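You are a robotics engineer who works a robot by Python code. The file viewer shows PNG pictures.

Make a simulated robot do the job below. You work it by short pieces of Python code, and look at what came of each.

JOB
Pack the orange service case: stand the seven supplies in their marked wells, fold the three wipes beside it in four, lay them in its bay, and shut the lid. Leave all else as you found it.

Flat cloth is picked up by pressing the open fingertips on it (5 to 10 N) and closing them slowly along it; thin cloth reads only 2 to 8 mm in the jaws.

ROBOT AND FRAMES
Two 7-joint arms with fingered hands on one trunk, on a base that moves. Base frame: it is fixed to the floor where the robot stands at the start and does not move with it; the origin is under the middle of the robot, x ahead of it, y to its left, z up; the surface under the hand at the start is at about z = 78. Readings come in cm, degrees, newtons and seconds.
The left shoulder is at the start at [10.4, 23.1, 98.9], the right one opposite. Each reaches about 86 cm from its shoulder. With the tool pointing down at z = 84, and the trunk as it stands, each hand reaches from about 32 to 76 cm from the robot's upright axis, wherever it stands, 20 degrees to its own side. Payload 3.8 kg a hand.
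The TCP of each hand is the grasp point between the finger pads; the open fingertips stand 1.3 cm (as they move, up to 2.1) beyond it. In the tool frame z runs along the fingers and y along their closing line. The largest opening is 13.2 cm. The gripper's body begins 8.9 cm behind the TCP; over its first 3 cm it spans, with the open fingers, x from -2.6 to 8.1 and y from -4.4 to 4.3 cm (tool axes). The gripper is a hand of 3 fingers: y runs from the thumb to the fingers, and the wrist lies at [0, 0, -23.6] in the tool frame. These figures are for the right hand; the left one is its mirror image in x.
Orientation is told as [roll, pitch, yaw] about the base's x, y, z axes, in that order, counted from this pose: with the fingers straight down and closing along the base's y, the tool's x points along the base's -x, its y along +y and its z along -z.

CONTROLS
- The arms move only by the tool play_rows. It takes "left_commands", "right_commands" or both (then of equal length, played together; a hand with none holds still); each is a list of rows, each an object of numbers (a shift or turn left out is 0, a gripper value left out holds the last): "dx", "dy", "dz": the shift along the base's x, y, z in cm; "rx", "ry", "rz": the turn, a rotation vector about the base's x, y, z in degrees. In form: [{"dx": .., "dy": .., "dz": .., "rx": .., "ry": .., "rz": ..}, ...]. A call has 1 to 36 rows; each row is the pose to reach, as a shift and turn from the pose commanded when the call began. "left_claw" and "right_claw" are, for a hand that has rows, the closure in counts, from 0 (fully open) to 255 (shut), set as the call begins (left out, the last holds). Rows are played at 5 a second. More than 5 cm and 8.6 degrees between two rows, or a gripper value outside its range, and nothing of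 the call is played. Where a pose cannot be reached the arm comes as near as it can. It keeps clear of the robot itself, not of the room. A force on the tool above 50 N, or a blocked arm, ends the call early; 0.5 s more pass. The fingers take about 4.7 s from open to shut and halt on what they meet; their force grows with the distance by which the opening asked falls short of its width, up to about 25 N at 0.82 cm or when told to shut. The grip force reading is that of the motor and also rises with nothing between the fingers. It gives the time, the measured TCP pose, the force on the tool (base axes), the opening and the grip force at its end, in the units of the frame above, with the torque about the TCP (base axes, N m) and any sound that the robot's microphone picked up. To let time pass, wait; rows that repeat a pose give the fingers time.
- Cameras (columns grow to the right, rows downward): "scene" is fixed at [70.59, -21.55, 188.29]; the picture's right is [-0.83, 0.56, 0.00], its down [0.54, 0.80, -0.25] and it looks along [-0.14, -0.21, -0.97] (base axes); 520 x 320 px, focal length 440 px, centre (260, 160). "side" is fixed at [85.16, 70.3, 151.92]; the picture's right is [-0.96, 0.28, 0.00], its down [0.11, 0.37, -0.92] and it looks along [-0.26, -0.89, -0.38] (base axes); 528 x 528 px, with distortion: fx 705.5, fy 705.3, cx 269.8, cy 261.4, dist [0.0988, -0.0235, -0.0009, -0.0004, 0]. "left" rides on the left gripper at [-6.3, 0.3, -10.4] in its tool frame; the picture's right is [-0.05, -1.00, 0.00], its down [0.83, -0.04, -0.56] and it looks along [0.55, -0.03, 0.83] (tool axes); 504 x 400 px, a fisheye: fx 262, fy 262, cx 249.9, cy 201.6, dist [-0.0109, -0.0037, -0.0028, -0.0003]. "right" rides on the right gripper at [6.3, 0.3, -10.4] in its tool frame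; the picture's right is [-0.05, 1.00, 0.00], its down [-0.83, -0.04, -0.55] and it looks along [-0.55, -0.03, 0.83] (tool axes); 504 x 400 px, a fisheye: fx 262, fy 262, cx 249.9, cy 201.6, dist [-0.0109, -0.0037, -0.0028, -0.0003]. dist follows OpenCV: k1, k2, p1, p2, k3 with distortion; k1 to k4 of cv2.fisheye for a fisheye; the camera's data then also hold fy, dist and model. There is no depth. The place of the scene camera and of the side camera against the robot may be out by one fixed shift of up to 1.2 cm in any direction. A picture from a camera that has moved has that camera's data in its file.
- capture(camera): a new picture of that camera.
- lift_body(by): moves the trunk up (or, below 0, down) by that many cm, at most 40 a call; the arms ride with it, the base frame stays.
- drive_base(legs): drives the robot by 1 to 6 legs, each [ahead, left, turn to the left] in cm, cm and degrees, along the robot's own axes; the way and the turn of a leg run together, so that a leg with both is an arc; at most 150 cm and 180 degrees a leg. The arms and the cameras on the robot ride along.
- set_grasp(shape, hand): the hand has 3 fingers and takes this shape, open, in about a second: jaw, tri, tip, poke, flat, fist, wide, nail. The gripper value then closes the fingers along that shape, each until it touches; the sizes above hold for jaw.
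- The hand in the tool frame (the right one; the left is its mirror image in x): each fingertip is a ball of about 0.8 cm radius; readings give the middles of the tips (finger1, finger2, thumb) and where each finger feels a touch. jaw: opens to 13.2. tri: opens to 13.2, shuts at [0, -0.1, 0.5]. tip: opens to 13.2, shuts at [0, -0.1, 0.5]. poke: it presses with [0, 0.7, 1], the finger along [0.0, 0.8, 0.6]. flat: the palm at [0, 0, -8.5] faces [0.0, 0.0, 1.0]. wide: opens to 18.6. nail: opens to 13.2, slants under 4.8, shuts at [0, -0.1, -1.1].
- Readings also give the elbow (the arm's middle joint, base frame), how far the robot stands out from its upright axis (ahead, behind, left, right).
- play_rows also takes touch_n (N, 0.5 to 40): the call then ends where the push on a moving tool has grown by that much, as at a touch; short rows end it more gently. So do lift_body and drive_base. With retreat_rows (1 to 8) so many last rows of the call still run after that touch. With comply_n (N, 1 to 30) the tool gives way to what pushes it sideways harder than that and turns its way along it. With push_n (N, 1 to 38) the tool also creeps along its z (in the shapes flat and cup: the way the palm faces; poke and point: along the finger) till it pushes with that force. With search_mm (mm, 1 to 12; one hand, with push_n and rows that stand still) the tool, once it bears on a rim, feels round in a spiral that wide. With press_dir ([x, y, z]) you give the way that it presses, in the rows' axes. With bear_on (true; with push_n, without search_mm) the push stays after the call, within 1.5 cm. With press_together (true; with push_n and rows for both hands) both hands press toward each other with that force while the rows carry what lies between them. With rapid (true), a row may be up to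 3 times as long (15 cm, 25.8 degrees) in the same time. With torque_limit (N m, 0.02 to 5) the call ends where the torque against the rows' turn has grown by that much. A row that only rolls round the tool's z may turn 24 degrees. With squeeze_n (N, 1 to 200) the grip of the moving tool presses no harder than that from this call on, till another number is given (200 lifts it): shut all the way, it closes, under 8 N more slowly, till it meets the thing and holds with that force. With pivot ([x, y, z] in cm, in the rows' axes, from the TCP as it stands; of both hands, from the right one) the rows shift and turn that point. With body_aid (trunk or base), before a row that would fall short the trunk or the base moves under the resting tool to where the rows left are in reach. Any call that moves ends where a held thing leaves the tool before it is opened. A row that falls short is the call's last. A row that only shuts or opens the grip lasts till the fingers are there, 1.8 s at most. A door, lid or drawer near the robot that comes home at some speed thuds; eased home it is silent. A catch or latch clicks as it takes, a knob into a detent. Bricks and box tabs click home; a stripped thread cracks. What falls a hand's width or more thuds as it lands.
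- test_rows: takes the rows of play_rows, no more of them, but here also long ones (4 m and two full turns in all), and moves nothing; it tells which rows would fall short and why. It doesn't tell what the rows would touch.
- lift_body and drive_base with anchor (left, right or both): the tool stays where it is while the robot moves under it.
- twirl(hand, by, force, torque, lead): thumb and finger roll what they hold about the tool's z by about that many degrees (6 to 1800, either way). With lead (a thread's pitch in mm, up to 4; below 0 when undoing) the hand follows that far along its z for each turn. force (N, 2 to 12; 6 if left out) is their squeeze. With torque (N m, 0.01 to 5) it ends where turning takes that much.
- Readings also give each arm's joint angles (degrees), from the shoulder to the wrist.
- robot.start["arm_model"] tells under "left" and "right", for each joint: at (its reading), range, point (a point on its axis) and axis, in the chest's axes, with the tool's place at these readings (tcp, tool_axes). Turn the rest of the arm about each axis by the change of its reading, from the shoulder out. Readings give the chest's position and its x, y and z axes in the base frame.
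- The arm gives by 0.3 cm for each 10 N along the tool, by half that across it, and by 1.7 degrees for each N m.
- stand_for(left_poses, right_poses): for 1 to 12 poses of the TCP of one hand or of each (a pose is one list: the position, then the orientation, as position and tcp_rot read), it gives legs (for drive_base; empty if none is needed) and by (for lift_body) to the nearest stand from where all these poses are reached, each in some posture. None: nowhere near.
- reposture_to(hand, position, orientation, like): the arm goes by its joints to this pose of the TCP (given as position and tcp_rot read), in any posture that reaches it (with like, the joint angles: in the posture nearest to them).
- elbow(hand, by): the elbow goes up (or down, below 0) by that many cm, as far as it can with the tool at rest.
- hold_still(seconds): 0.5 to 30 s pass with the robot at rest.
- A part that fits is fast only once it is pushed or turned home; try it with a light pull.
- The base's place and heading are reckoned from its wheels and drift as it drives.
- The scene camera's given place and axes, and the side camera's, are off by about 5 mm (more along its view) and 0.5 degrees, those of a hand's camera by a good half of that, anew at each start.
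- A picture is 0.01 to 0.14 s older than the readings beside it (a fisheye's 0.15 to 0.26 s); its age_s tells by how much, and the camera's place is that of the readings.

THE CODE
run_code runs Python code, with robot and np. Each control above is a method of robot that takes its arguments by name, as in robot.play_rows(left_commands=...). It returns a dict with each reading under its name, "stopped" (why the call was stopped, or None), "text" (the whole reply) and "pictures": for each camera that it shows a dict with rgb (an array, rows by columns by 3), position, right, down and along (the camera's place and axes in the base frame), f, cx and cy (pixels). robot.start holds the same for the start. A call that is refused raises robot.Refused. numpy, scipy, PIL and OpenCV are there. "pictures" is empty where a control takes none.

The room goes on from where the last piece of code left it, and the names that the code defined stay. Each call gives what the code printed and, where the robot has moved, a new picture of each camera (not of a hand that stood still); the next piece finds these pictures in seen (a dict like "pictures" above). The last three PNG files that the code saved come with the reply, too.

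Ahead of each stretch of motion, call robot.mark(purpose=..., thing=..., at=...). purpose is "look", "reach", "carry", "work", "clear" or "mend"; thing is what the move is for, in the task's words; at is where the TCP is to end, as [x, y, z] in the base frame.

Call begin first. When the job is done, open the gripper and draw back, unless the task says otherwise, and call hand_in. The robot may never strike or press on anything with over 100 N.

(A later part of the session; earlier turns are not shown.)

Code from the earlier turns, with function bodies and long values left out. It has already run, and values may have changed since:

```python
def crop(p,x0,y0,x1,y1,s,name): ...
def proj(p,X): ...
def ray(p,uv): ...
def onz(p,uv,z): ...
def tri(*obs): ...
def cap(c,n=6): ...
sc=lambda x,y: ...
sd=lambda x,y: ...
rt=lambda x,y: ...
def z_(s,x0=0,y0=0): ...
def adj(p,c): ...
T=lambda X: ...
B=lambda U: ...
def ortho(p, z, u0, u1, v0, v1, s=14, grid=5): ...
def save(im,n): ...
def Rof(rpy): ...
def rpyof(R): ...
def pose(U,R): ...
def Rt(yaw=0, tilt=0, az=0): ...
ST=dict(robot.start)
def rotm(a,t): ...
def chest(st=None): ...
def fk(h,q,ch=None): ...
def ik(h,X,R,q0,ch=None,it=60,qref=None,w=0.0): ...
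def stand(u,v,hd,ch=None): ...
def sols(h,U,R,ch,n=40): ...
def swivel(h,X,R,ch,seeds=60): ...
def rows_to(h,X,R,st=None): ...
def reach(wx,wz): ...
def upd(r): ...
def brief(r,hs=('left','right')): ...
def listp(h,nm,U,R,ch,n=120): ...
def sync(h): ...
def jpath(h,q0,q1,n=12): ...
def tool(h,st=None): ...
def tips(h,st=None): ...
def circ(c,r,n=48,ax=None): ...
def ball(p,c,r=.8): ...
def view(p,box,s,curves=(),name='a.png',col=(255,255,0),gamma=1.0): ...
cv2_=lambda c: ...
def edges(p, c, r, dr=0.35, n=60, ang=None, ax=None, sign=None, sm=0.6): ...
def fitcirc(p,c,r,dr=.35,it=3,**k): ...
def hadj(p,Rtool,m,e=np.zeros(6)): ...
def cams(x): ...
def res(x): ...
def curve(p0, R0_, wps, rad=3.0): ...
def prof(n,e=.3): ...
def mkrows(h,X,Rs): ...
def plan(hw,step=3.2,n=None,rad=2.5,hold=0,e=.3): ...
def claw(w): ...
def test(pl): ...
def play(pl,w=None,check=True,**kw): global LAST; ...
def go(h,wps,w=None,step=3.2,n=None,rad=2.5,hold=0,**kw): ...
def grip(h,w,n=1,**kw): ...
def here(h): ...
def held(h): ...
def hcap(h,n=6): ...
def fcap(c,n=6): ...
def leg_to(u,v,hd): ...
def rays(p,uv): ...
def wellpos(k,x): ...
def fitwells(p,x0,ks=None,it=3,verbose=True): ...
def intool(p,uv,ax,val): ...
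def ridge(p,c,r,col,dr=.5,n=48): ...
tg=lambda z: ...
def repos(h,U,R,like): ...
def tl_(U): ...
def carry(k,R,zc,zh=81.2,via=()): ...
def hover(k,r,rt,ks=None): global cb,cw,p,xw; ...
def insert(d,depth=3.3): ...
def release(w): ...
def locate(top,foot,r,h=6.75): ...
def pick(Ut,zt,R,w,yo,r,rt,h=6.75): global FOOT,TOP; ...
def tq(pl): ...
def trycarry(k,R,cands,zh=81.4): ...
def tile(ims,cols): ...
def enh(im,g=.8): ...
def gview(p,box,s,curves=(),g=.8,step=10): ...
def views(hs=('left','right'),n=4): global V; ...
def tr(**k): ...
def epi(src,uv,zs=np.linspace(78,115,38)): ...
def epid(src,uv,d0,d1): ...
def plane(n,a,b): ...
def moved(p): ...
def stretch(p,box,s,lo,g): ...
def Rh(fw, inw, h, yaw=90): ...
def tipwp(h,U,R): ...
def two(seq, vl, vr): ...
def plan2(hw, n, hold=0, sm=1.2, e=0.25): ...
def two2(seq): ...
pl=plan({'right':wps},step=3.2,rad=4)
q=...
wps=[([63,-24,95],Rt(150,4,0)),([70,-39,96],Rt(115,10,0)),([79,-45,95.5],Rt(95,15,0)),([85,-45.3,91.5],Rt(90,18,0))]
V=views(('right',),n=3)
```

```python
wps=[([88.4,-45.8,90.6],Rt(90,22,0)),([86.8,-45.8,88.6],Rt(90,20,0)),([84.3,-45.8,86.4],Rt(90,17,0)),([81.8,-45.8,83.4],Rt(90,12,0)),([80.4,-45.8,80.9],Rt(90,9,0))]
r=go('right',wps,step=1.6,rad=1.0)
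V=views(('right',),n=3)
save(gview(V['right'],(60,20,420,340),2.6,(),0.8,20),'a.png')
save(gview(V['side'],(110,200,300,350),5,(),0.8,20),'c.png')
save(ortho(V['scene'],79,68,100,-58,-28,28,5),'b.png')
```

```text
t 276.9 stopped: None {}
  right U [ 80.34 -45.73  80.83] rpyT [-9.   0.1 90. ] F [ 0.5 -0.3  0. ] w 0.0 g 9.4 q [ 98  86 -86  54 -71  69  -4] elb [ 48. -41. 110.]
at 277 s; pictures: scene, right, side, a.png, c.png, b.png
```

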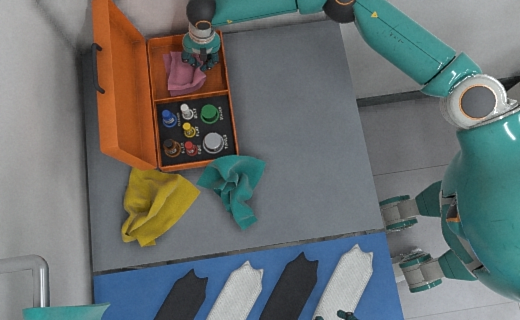

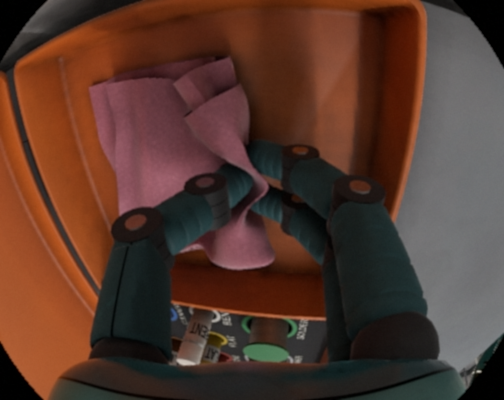

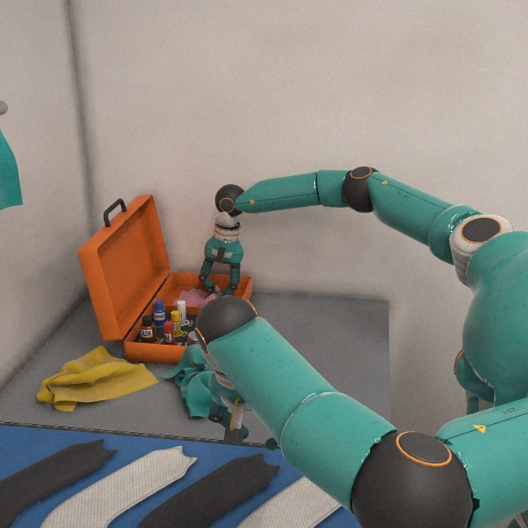

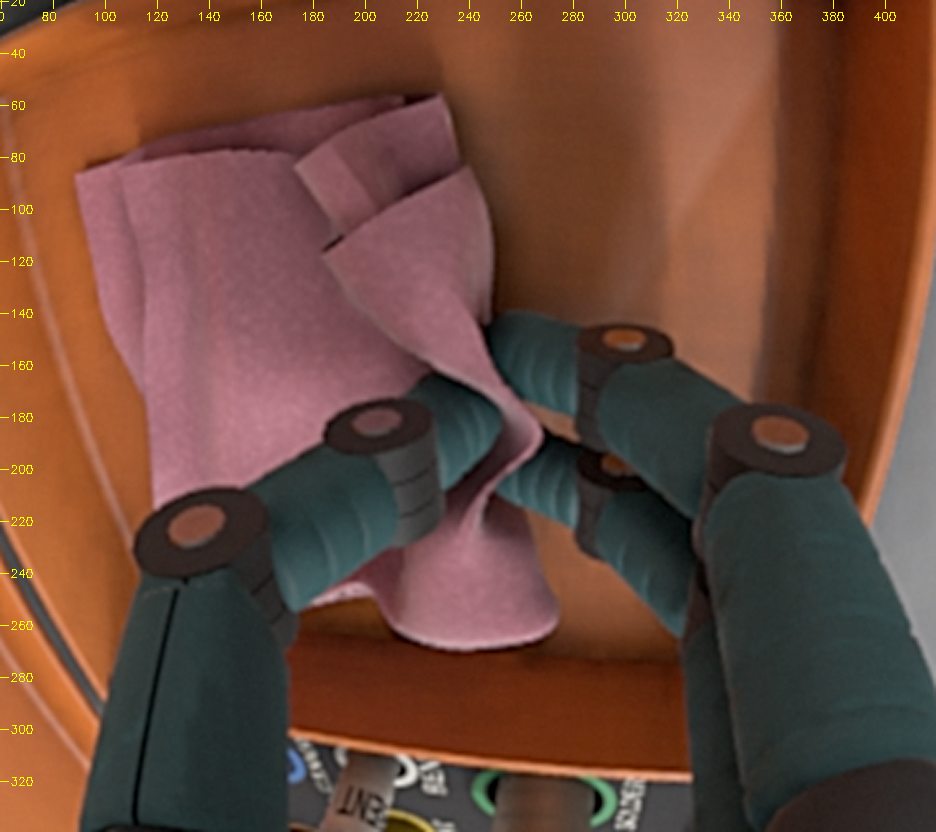

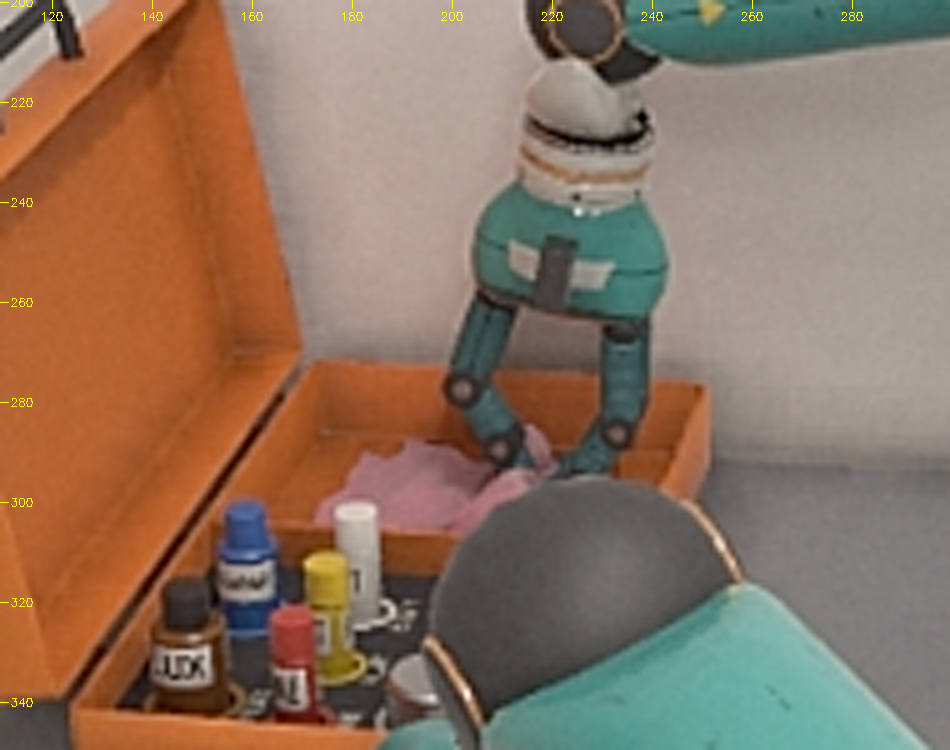

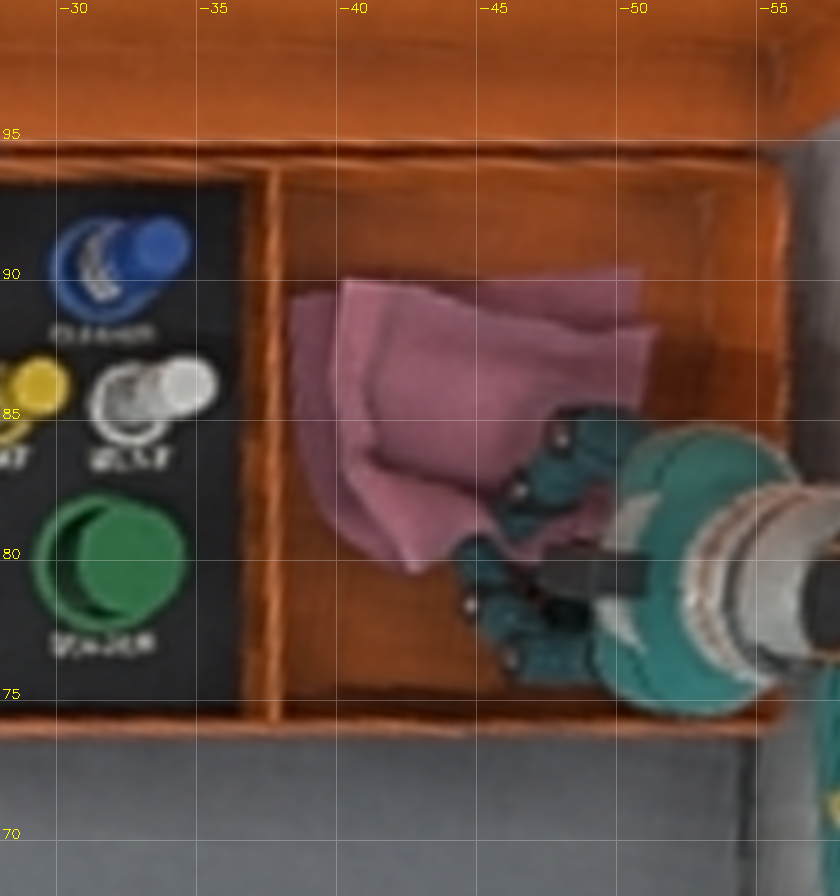

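```python
robot.mark(purpose='clear',thing='folded pink wipe',at=[float(x) for x in B([79,-45,87])])
r=go('right',[([80.1,-45.8,80.7],Rt(90,5,0))],n=5,w=2.0,squeeze_n=200)
r=go('right',[([79.3,-45.8,80.7],Rt(90,1,0)),([79.0,-45.8,82.8],Rt(90,1,0)),([78.3,-45,87],Rt(90,4,0))],step=1.8,rad=0.6)
V=views(('right',),n=3)
save(gview(V['right'],(60,20,420,340),2.6,(),0.8,20),'a.png')
save(gview(V['side'],(110,200,300,350),5,(),0.8,20),'c.png')
save(ortho(V['scene'],79,68,100,-58,-28,28,5),'b.png')
```

```text
t 278.3 stopped: None {}
  right U [ 80.02 -45.76  80.58] rpyT [-4.8 -0.1 89.9] F [ 0.4 -0.3 -0.1] w 2.06 g 0.1 q [ 99  82 -87  47 -71  74  -6] elb [ 49. -40. 109.]
t 279.9 stopped: None {}
  right U [ 78.21 -44.96  86.89] rpyT [-3.9  0.2 90.1] F [ 0.2 -0.2 -0.3] w 2.06 g 0.1 q [105  88 -86  56 -74  81  -2] elb [ 47. -41. 112.]
at 280 s; pictures: scene, right, side, a.png, c.png, b.png
```

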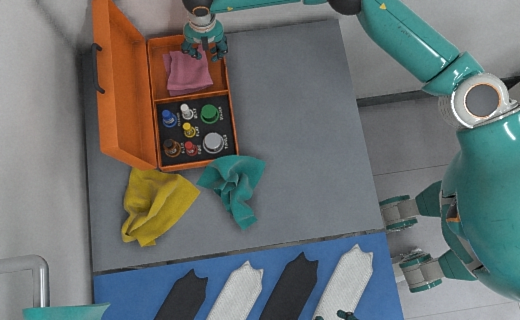

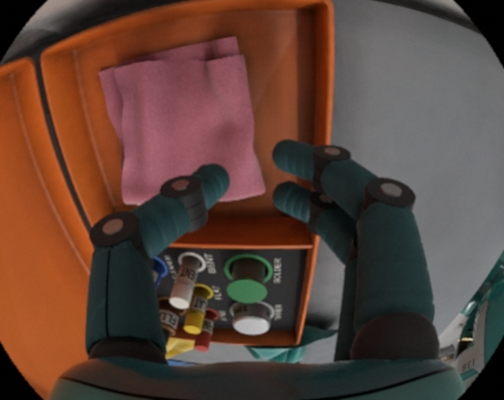

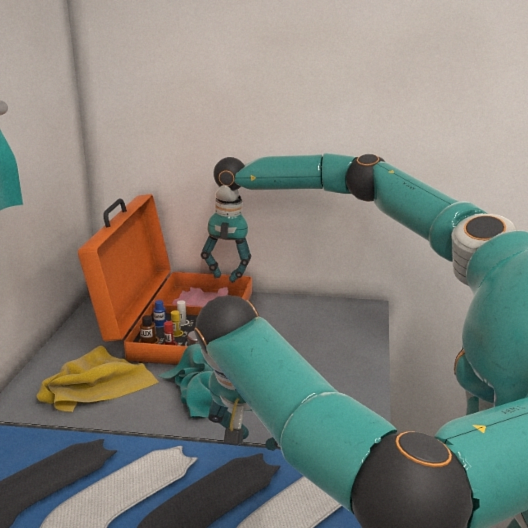

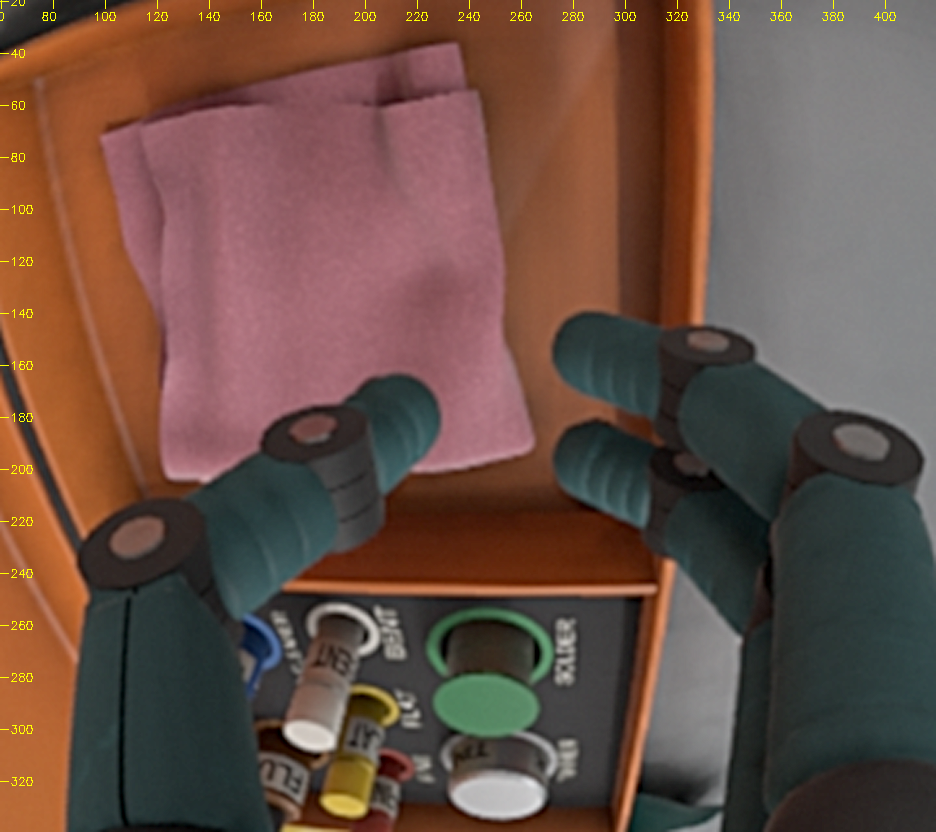

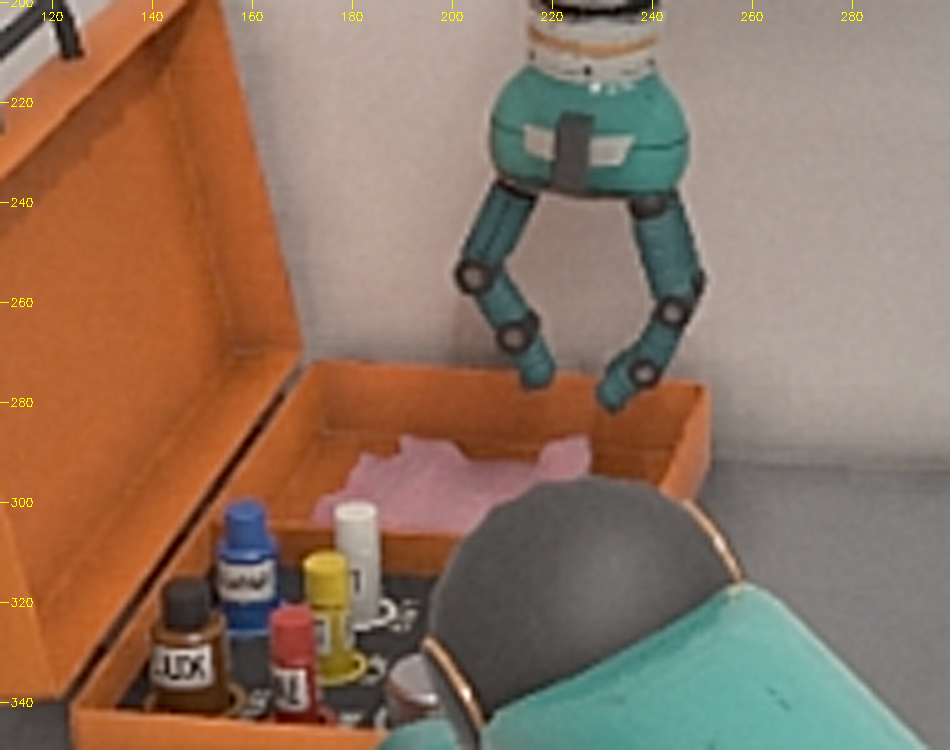

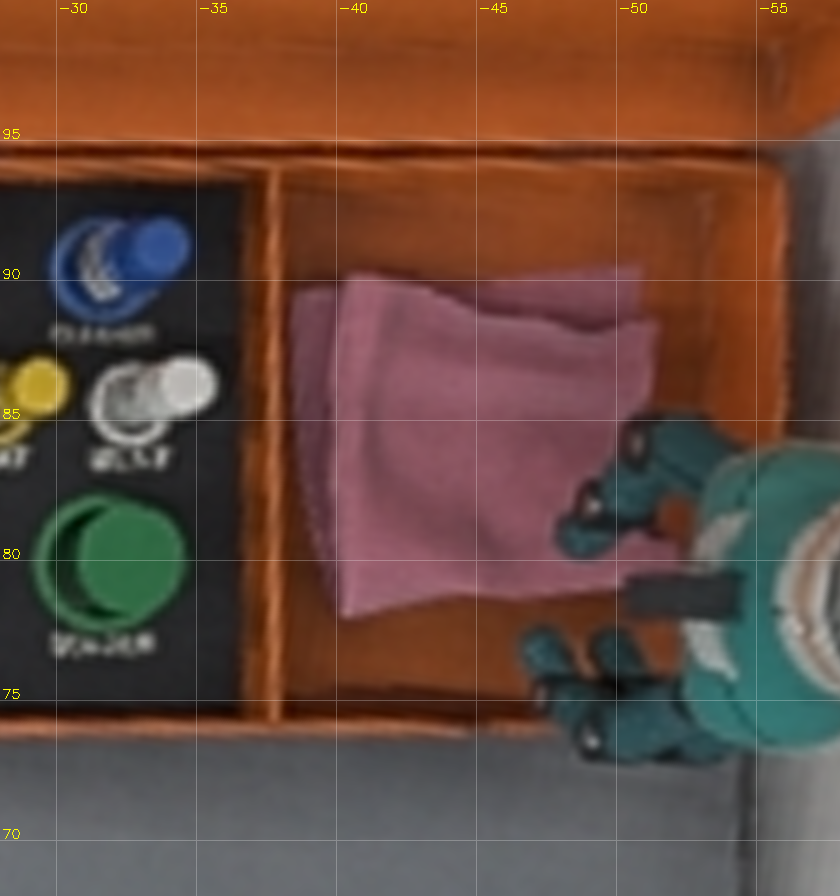

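```python
V=views(n=6)
save(stretch(ortho(V['scene'],79,62,92,-24,4,32,2)) if False else ortho(V['scene'],79,62,92,-24,4,32,2),'a.png')
save(gview(V['side'],(20,330,260,430),4.2,(),0.7,20),'b.png')
save(gview(V['left'],(280,150,440,290),6,(),0.7,20),'c.png')
```

```text
at 280 s; pictures: a.png, b.png, c.png
```

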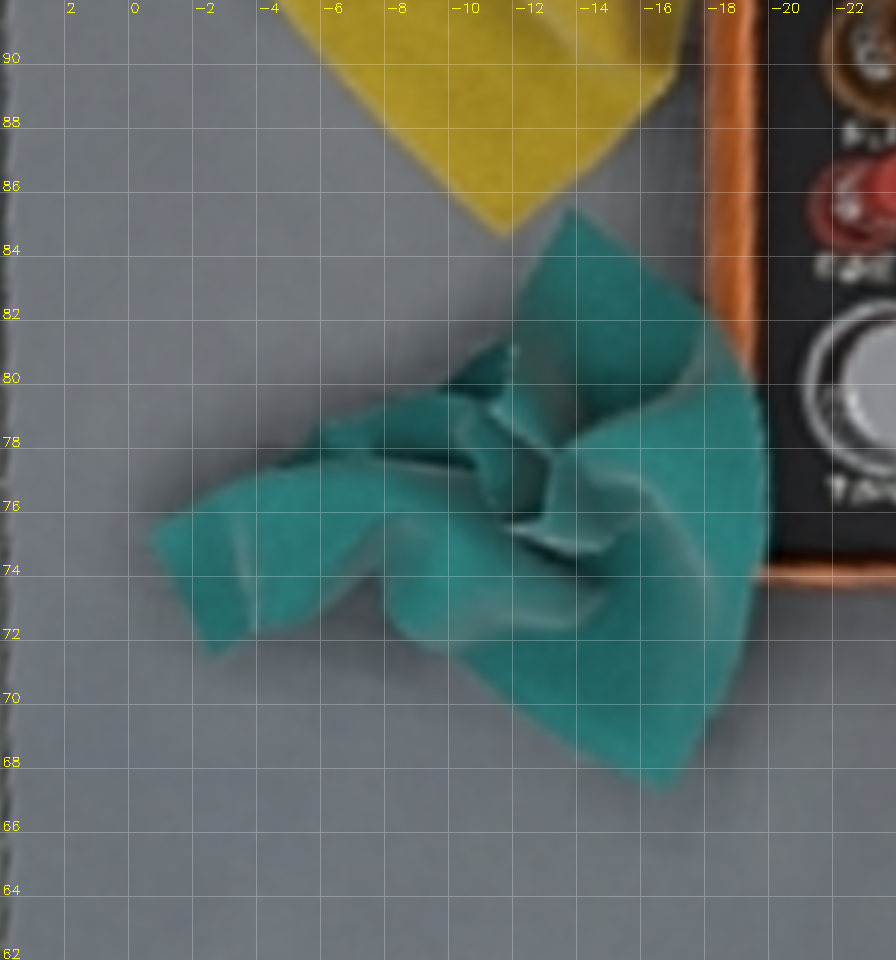

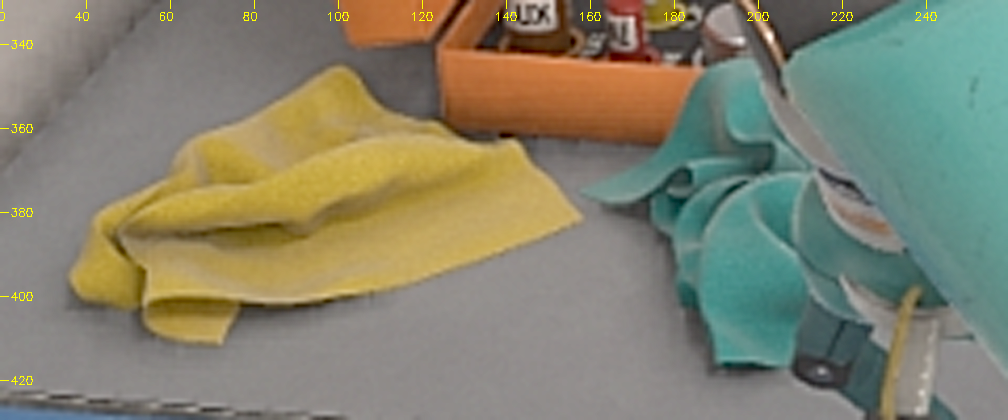

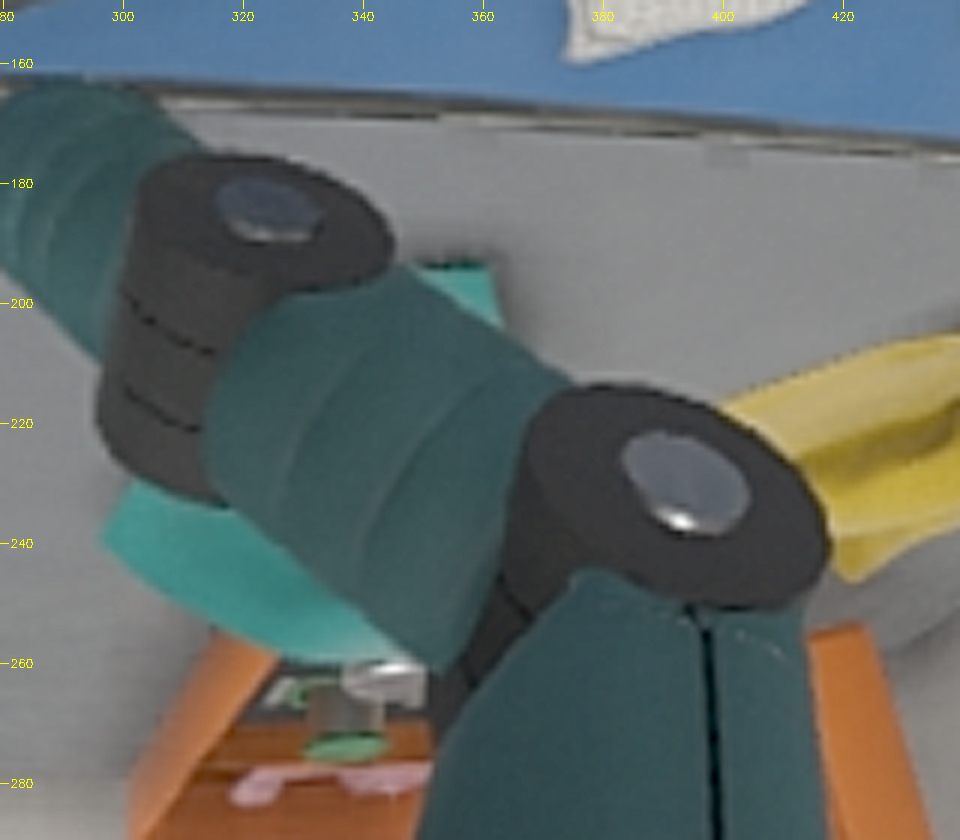

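```python
robot.mark(purpose='reach',thing='teal wipe (two neighbouring corners)',at=[float(x) for x in B([68,-16.3,79.4])])
pl=plan({'right':[([70,-37,90],Rt(88,3,0)),([66,-18.5,86],Rt(84))],
         'left':[([66,10,90],Rt(88,12,-90)),([70.5,1.5,86],Rt(90,4,-90))]},step=3.0,rad=4)
r=play(pl,{'right':3.6,'left':4.0})
V=views(n=4)
save(gview(V['left'],(80,60,420,360),3,(),0.65,20),'a.png')
save(gview(V['right'],(60,60,400,360),3,(),0.65,20),'b.png')
save(gview(V['side'],(140,320,280,440),7,(),0.65,20),'c.png')
```

```text
t 283.2 stopped: None {}
  right U [ 65.96 -18.48  85.92] rpyT [ 0.   0.2 84.1] F [ 0.2 -0.5 -0.2] w 3.62 g 0.1 q [110  89 -83 113 -81  81  61] elb [ 47. -41. 114.]
  left U [70.43  1.48 85.91] rpyT [-0.1  4.2 90.2] F [-0.5  0.2  0.3] w 3.9 g 0.1 q [125  20 -84  60 -77  82  59] elb [ 53.  27. 111.]
at 283 s; pictures: scene, right, left, side, a.png, b.png, c.png
```

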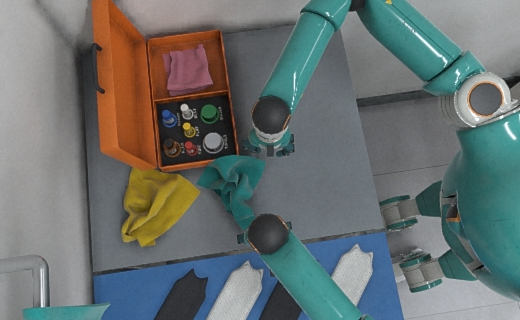

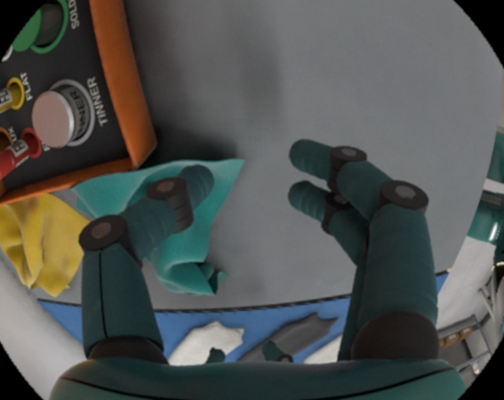

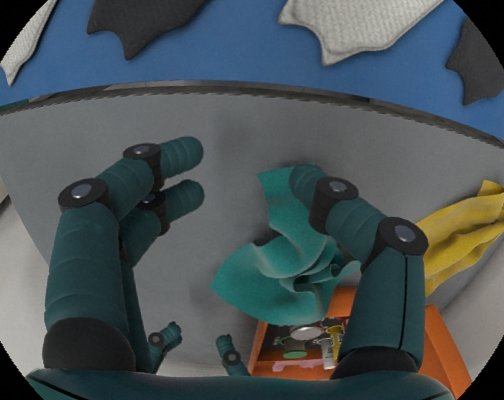

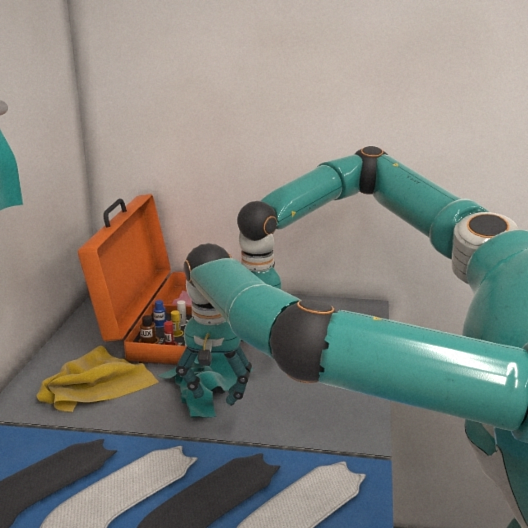

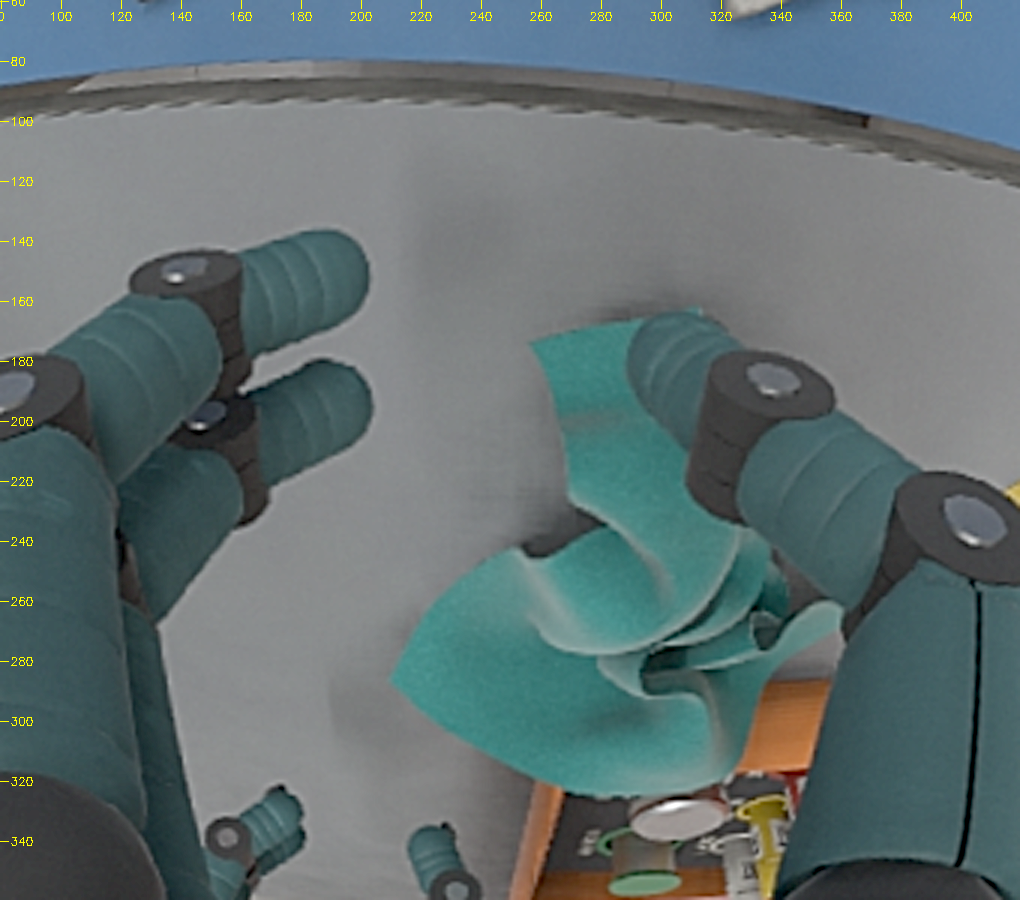

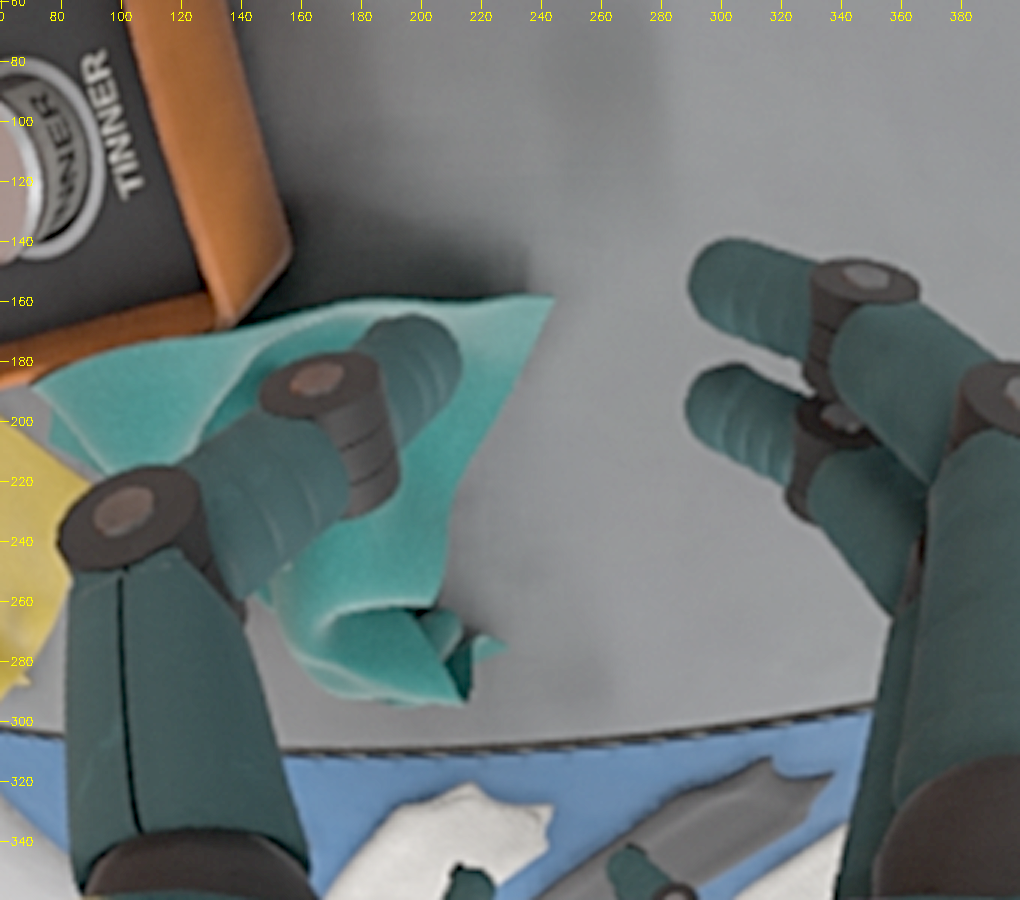

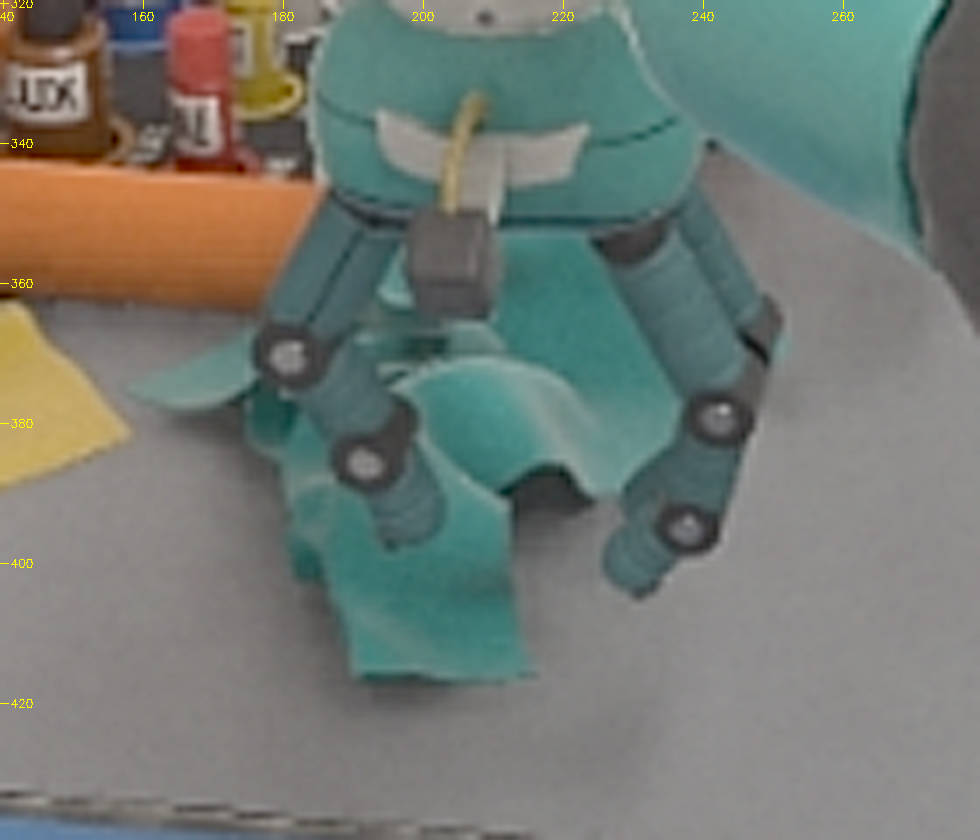

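```python
A_=tr(left=(210,287),right=(244,158));D_=tr(left=(256,174),right=(229,276),side=(216,416));print('A',A_,'D',D_)
print('D2',tr(left=(256,174),side=(216,416)),T(onz(V['left'],(256,174),78.0)))
print('P1',tr(left=(252,242),side=(225,390),right=(205,262)))
print('P3',tr(left=(269,225),side=(212,389)),tr(left=(269,225),right=(214,293)))
print('E',tr(left=(313,162),side=(190,416)))
print('ridge',tr(left=(318,318),right=(170,162)))
save(ortho(V['left'],78.2,62,84,-22,4,36,2),'a.png')
save(gview(V['right'],(150,220,260,310),9,(),0.6,10),'b.png')
save(gview(V['left'],(230,150,350,290),7,(),0.6,10),'c.png')
```

```text
A (array([ 66.93, -17.04,  79.61]), [0.23, 0.23]) D (array([71.23, -2.7 , 77.82]), [0.34, 0.34, 0.31])
D2 (array([71.54, -3.55, 76.97]), [0.13, 0.13]) [71.36 -2.95 78.  ]
P1 (array([71.35, -7.97, 80.23]), [0.36, 0.74, 0.54])
P3 (array([72.55, -5.15, 81.49]), [0.11, 0.11]) (array([72.05, -4.81, 81.77]), [0.37, 0.37])
E (array([75.89, -1.61, 77.83]), [0.03, 0.03])
ridge (array([ 75.47, -17.45,  81.8 ]), [3.96, 3.96])
at 283 s; pictures: a.png, b.png, c.png
```

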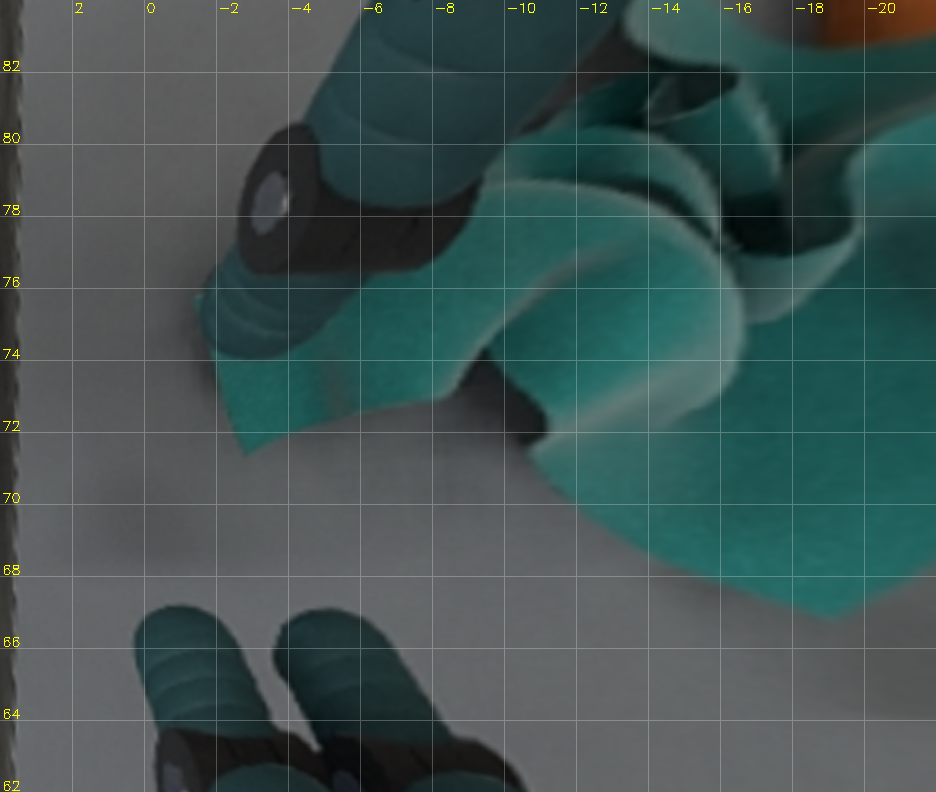

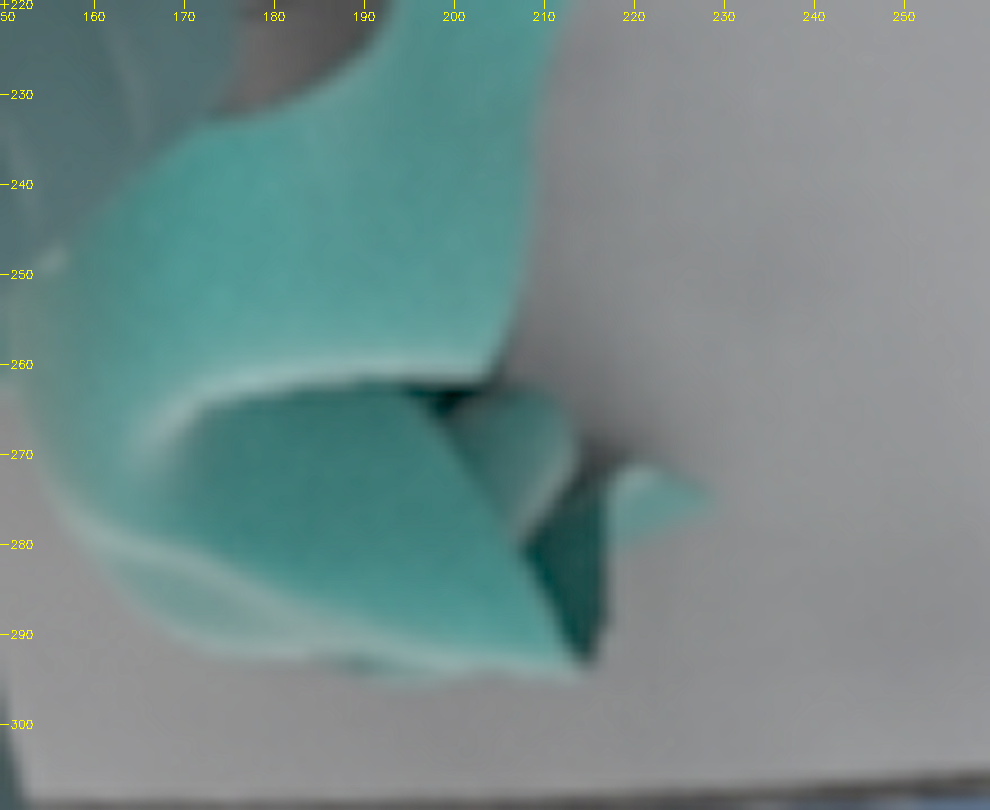

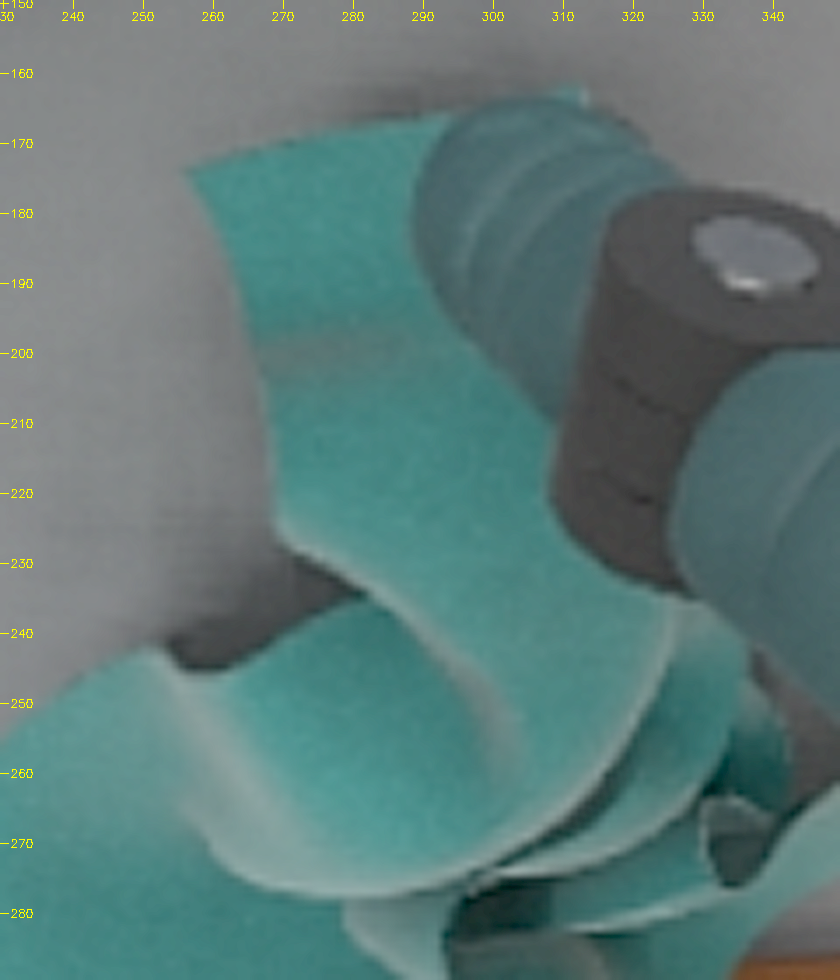

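```python
def fwp(F,R,w):
    # waypoint that puts the middle of the two fingertips at F, for opening w
    return (np.array(F,float)-T(R@[0,max(w+1.6,.8)/2,.5]),R)
RA=Rt(85,28,-5);RD=Rt(104,2.6,14)
a=fwp([65.5,-15.9,79.05],RA,3.0);d=fwp([70.5,-4.3,79.6],RD,3.0)
pl=plan({'right':[(a[0]+np.array([-1.3,0,2.6]),Rt(85,22,-5)),a],'left':[(d[0]+np.array([-.3,.8,3.2]),RD),d]},step=2.2,rad=1.5)
print(a[0],d[0],len(pl['left'][0]))
r=play(pl,{'right':3.0,'left':3.0})
V=views(n=3)
save(gview(V['left'],(120,80,380,300),3.6,(),0.65,20),'a.png')
save(gview(V['right'],(120,80,380,300),3.6,(),0.65,20),'b.png')
save(gview(V['side'],(140,320,280,440),7,(),0.65,20),'c.png')
for h in ('left','right'): print(np.array([T(x) for x in tips(h)]).round(2))
```

```text
[ 67.29 -16.06  80.57] [72.71 -3.75 80.2 ] 9
t 285.4 stopped: None {}
  right U [ 67.23 -16.01  80.5 ] rpyT [-28.1   0.2  84.8] F [0.3 0.  0. ] w 2.95 g 0.0 q [ 103   88  -89  133 -125   69   92] elb [ 47. -41. 112.]
  left U [72.67 -3.71 80.11] rpyT [ -3.    0.1 104. ] F [-0.4  0.1  0.5] w 2.9 g 0.1 q [124  -1 -89  32 -80  81  64] elb [ 50.  17. 107.]
[[70.17 -3.1  79.41]
 [70.67 -5.5  79.4 ]
 [74.96 -3.16 79.82]]
[[ 65.38 -17.04  78.9 ]
 [ 65.61 -14.7   78.96]
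 [ 69.45 -16.19  81.29]]
at 285 s; pictures: scene, right, left, side, a.png, b.png, c.png
```

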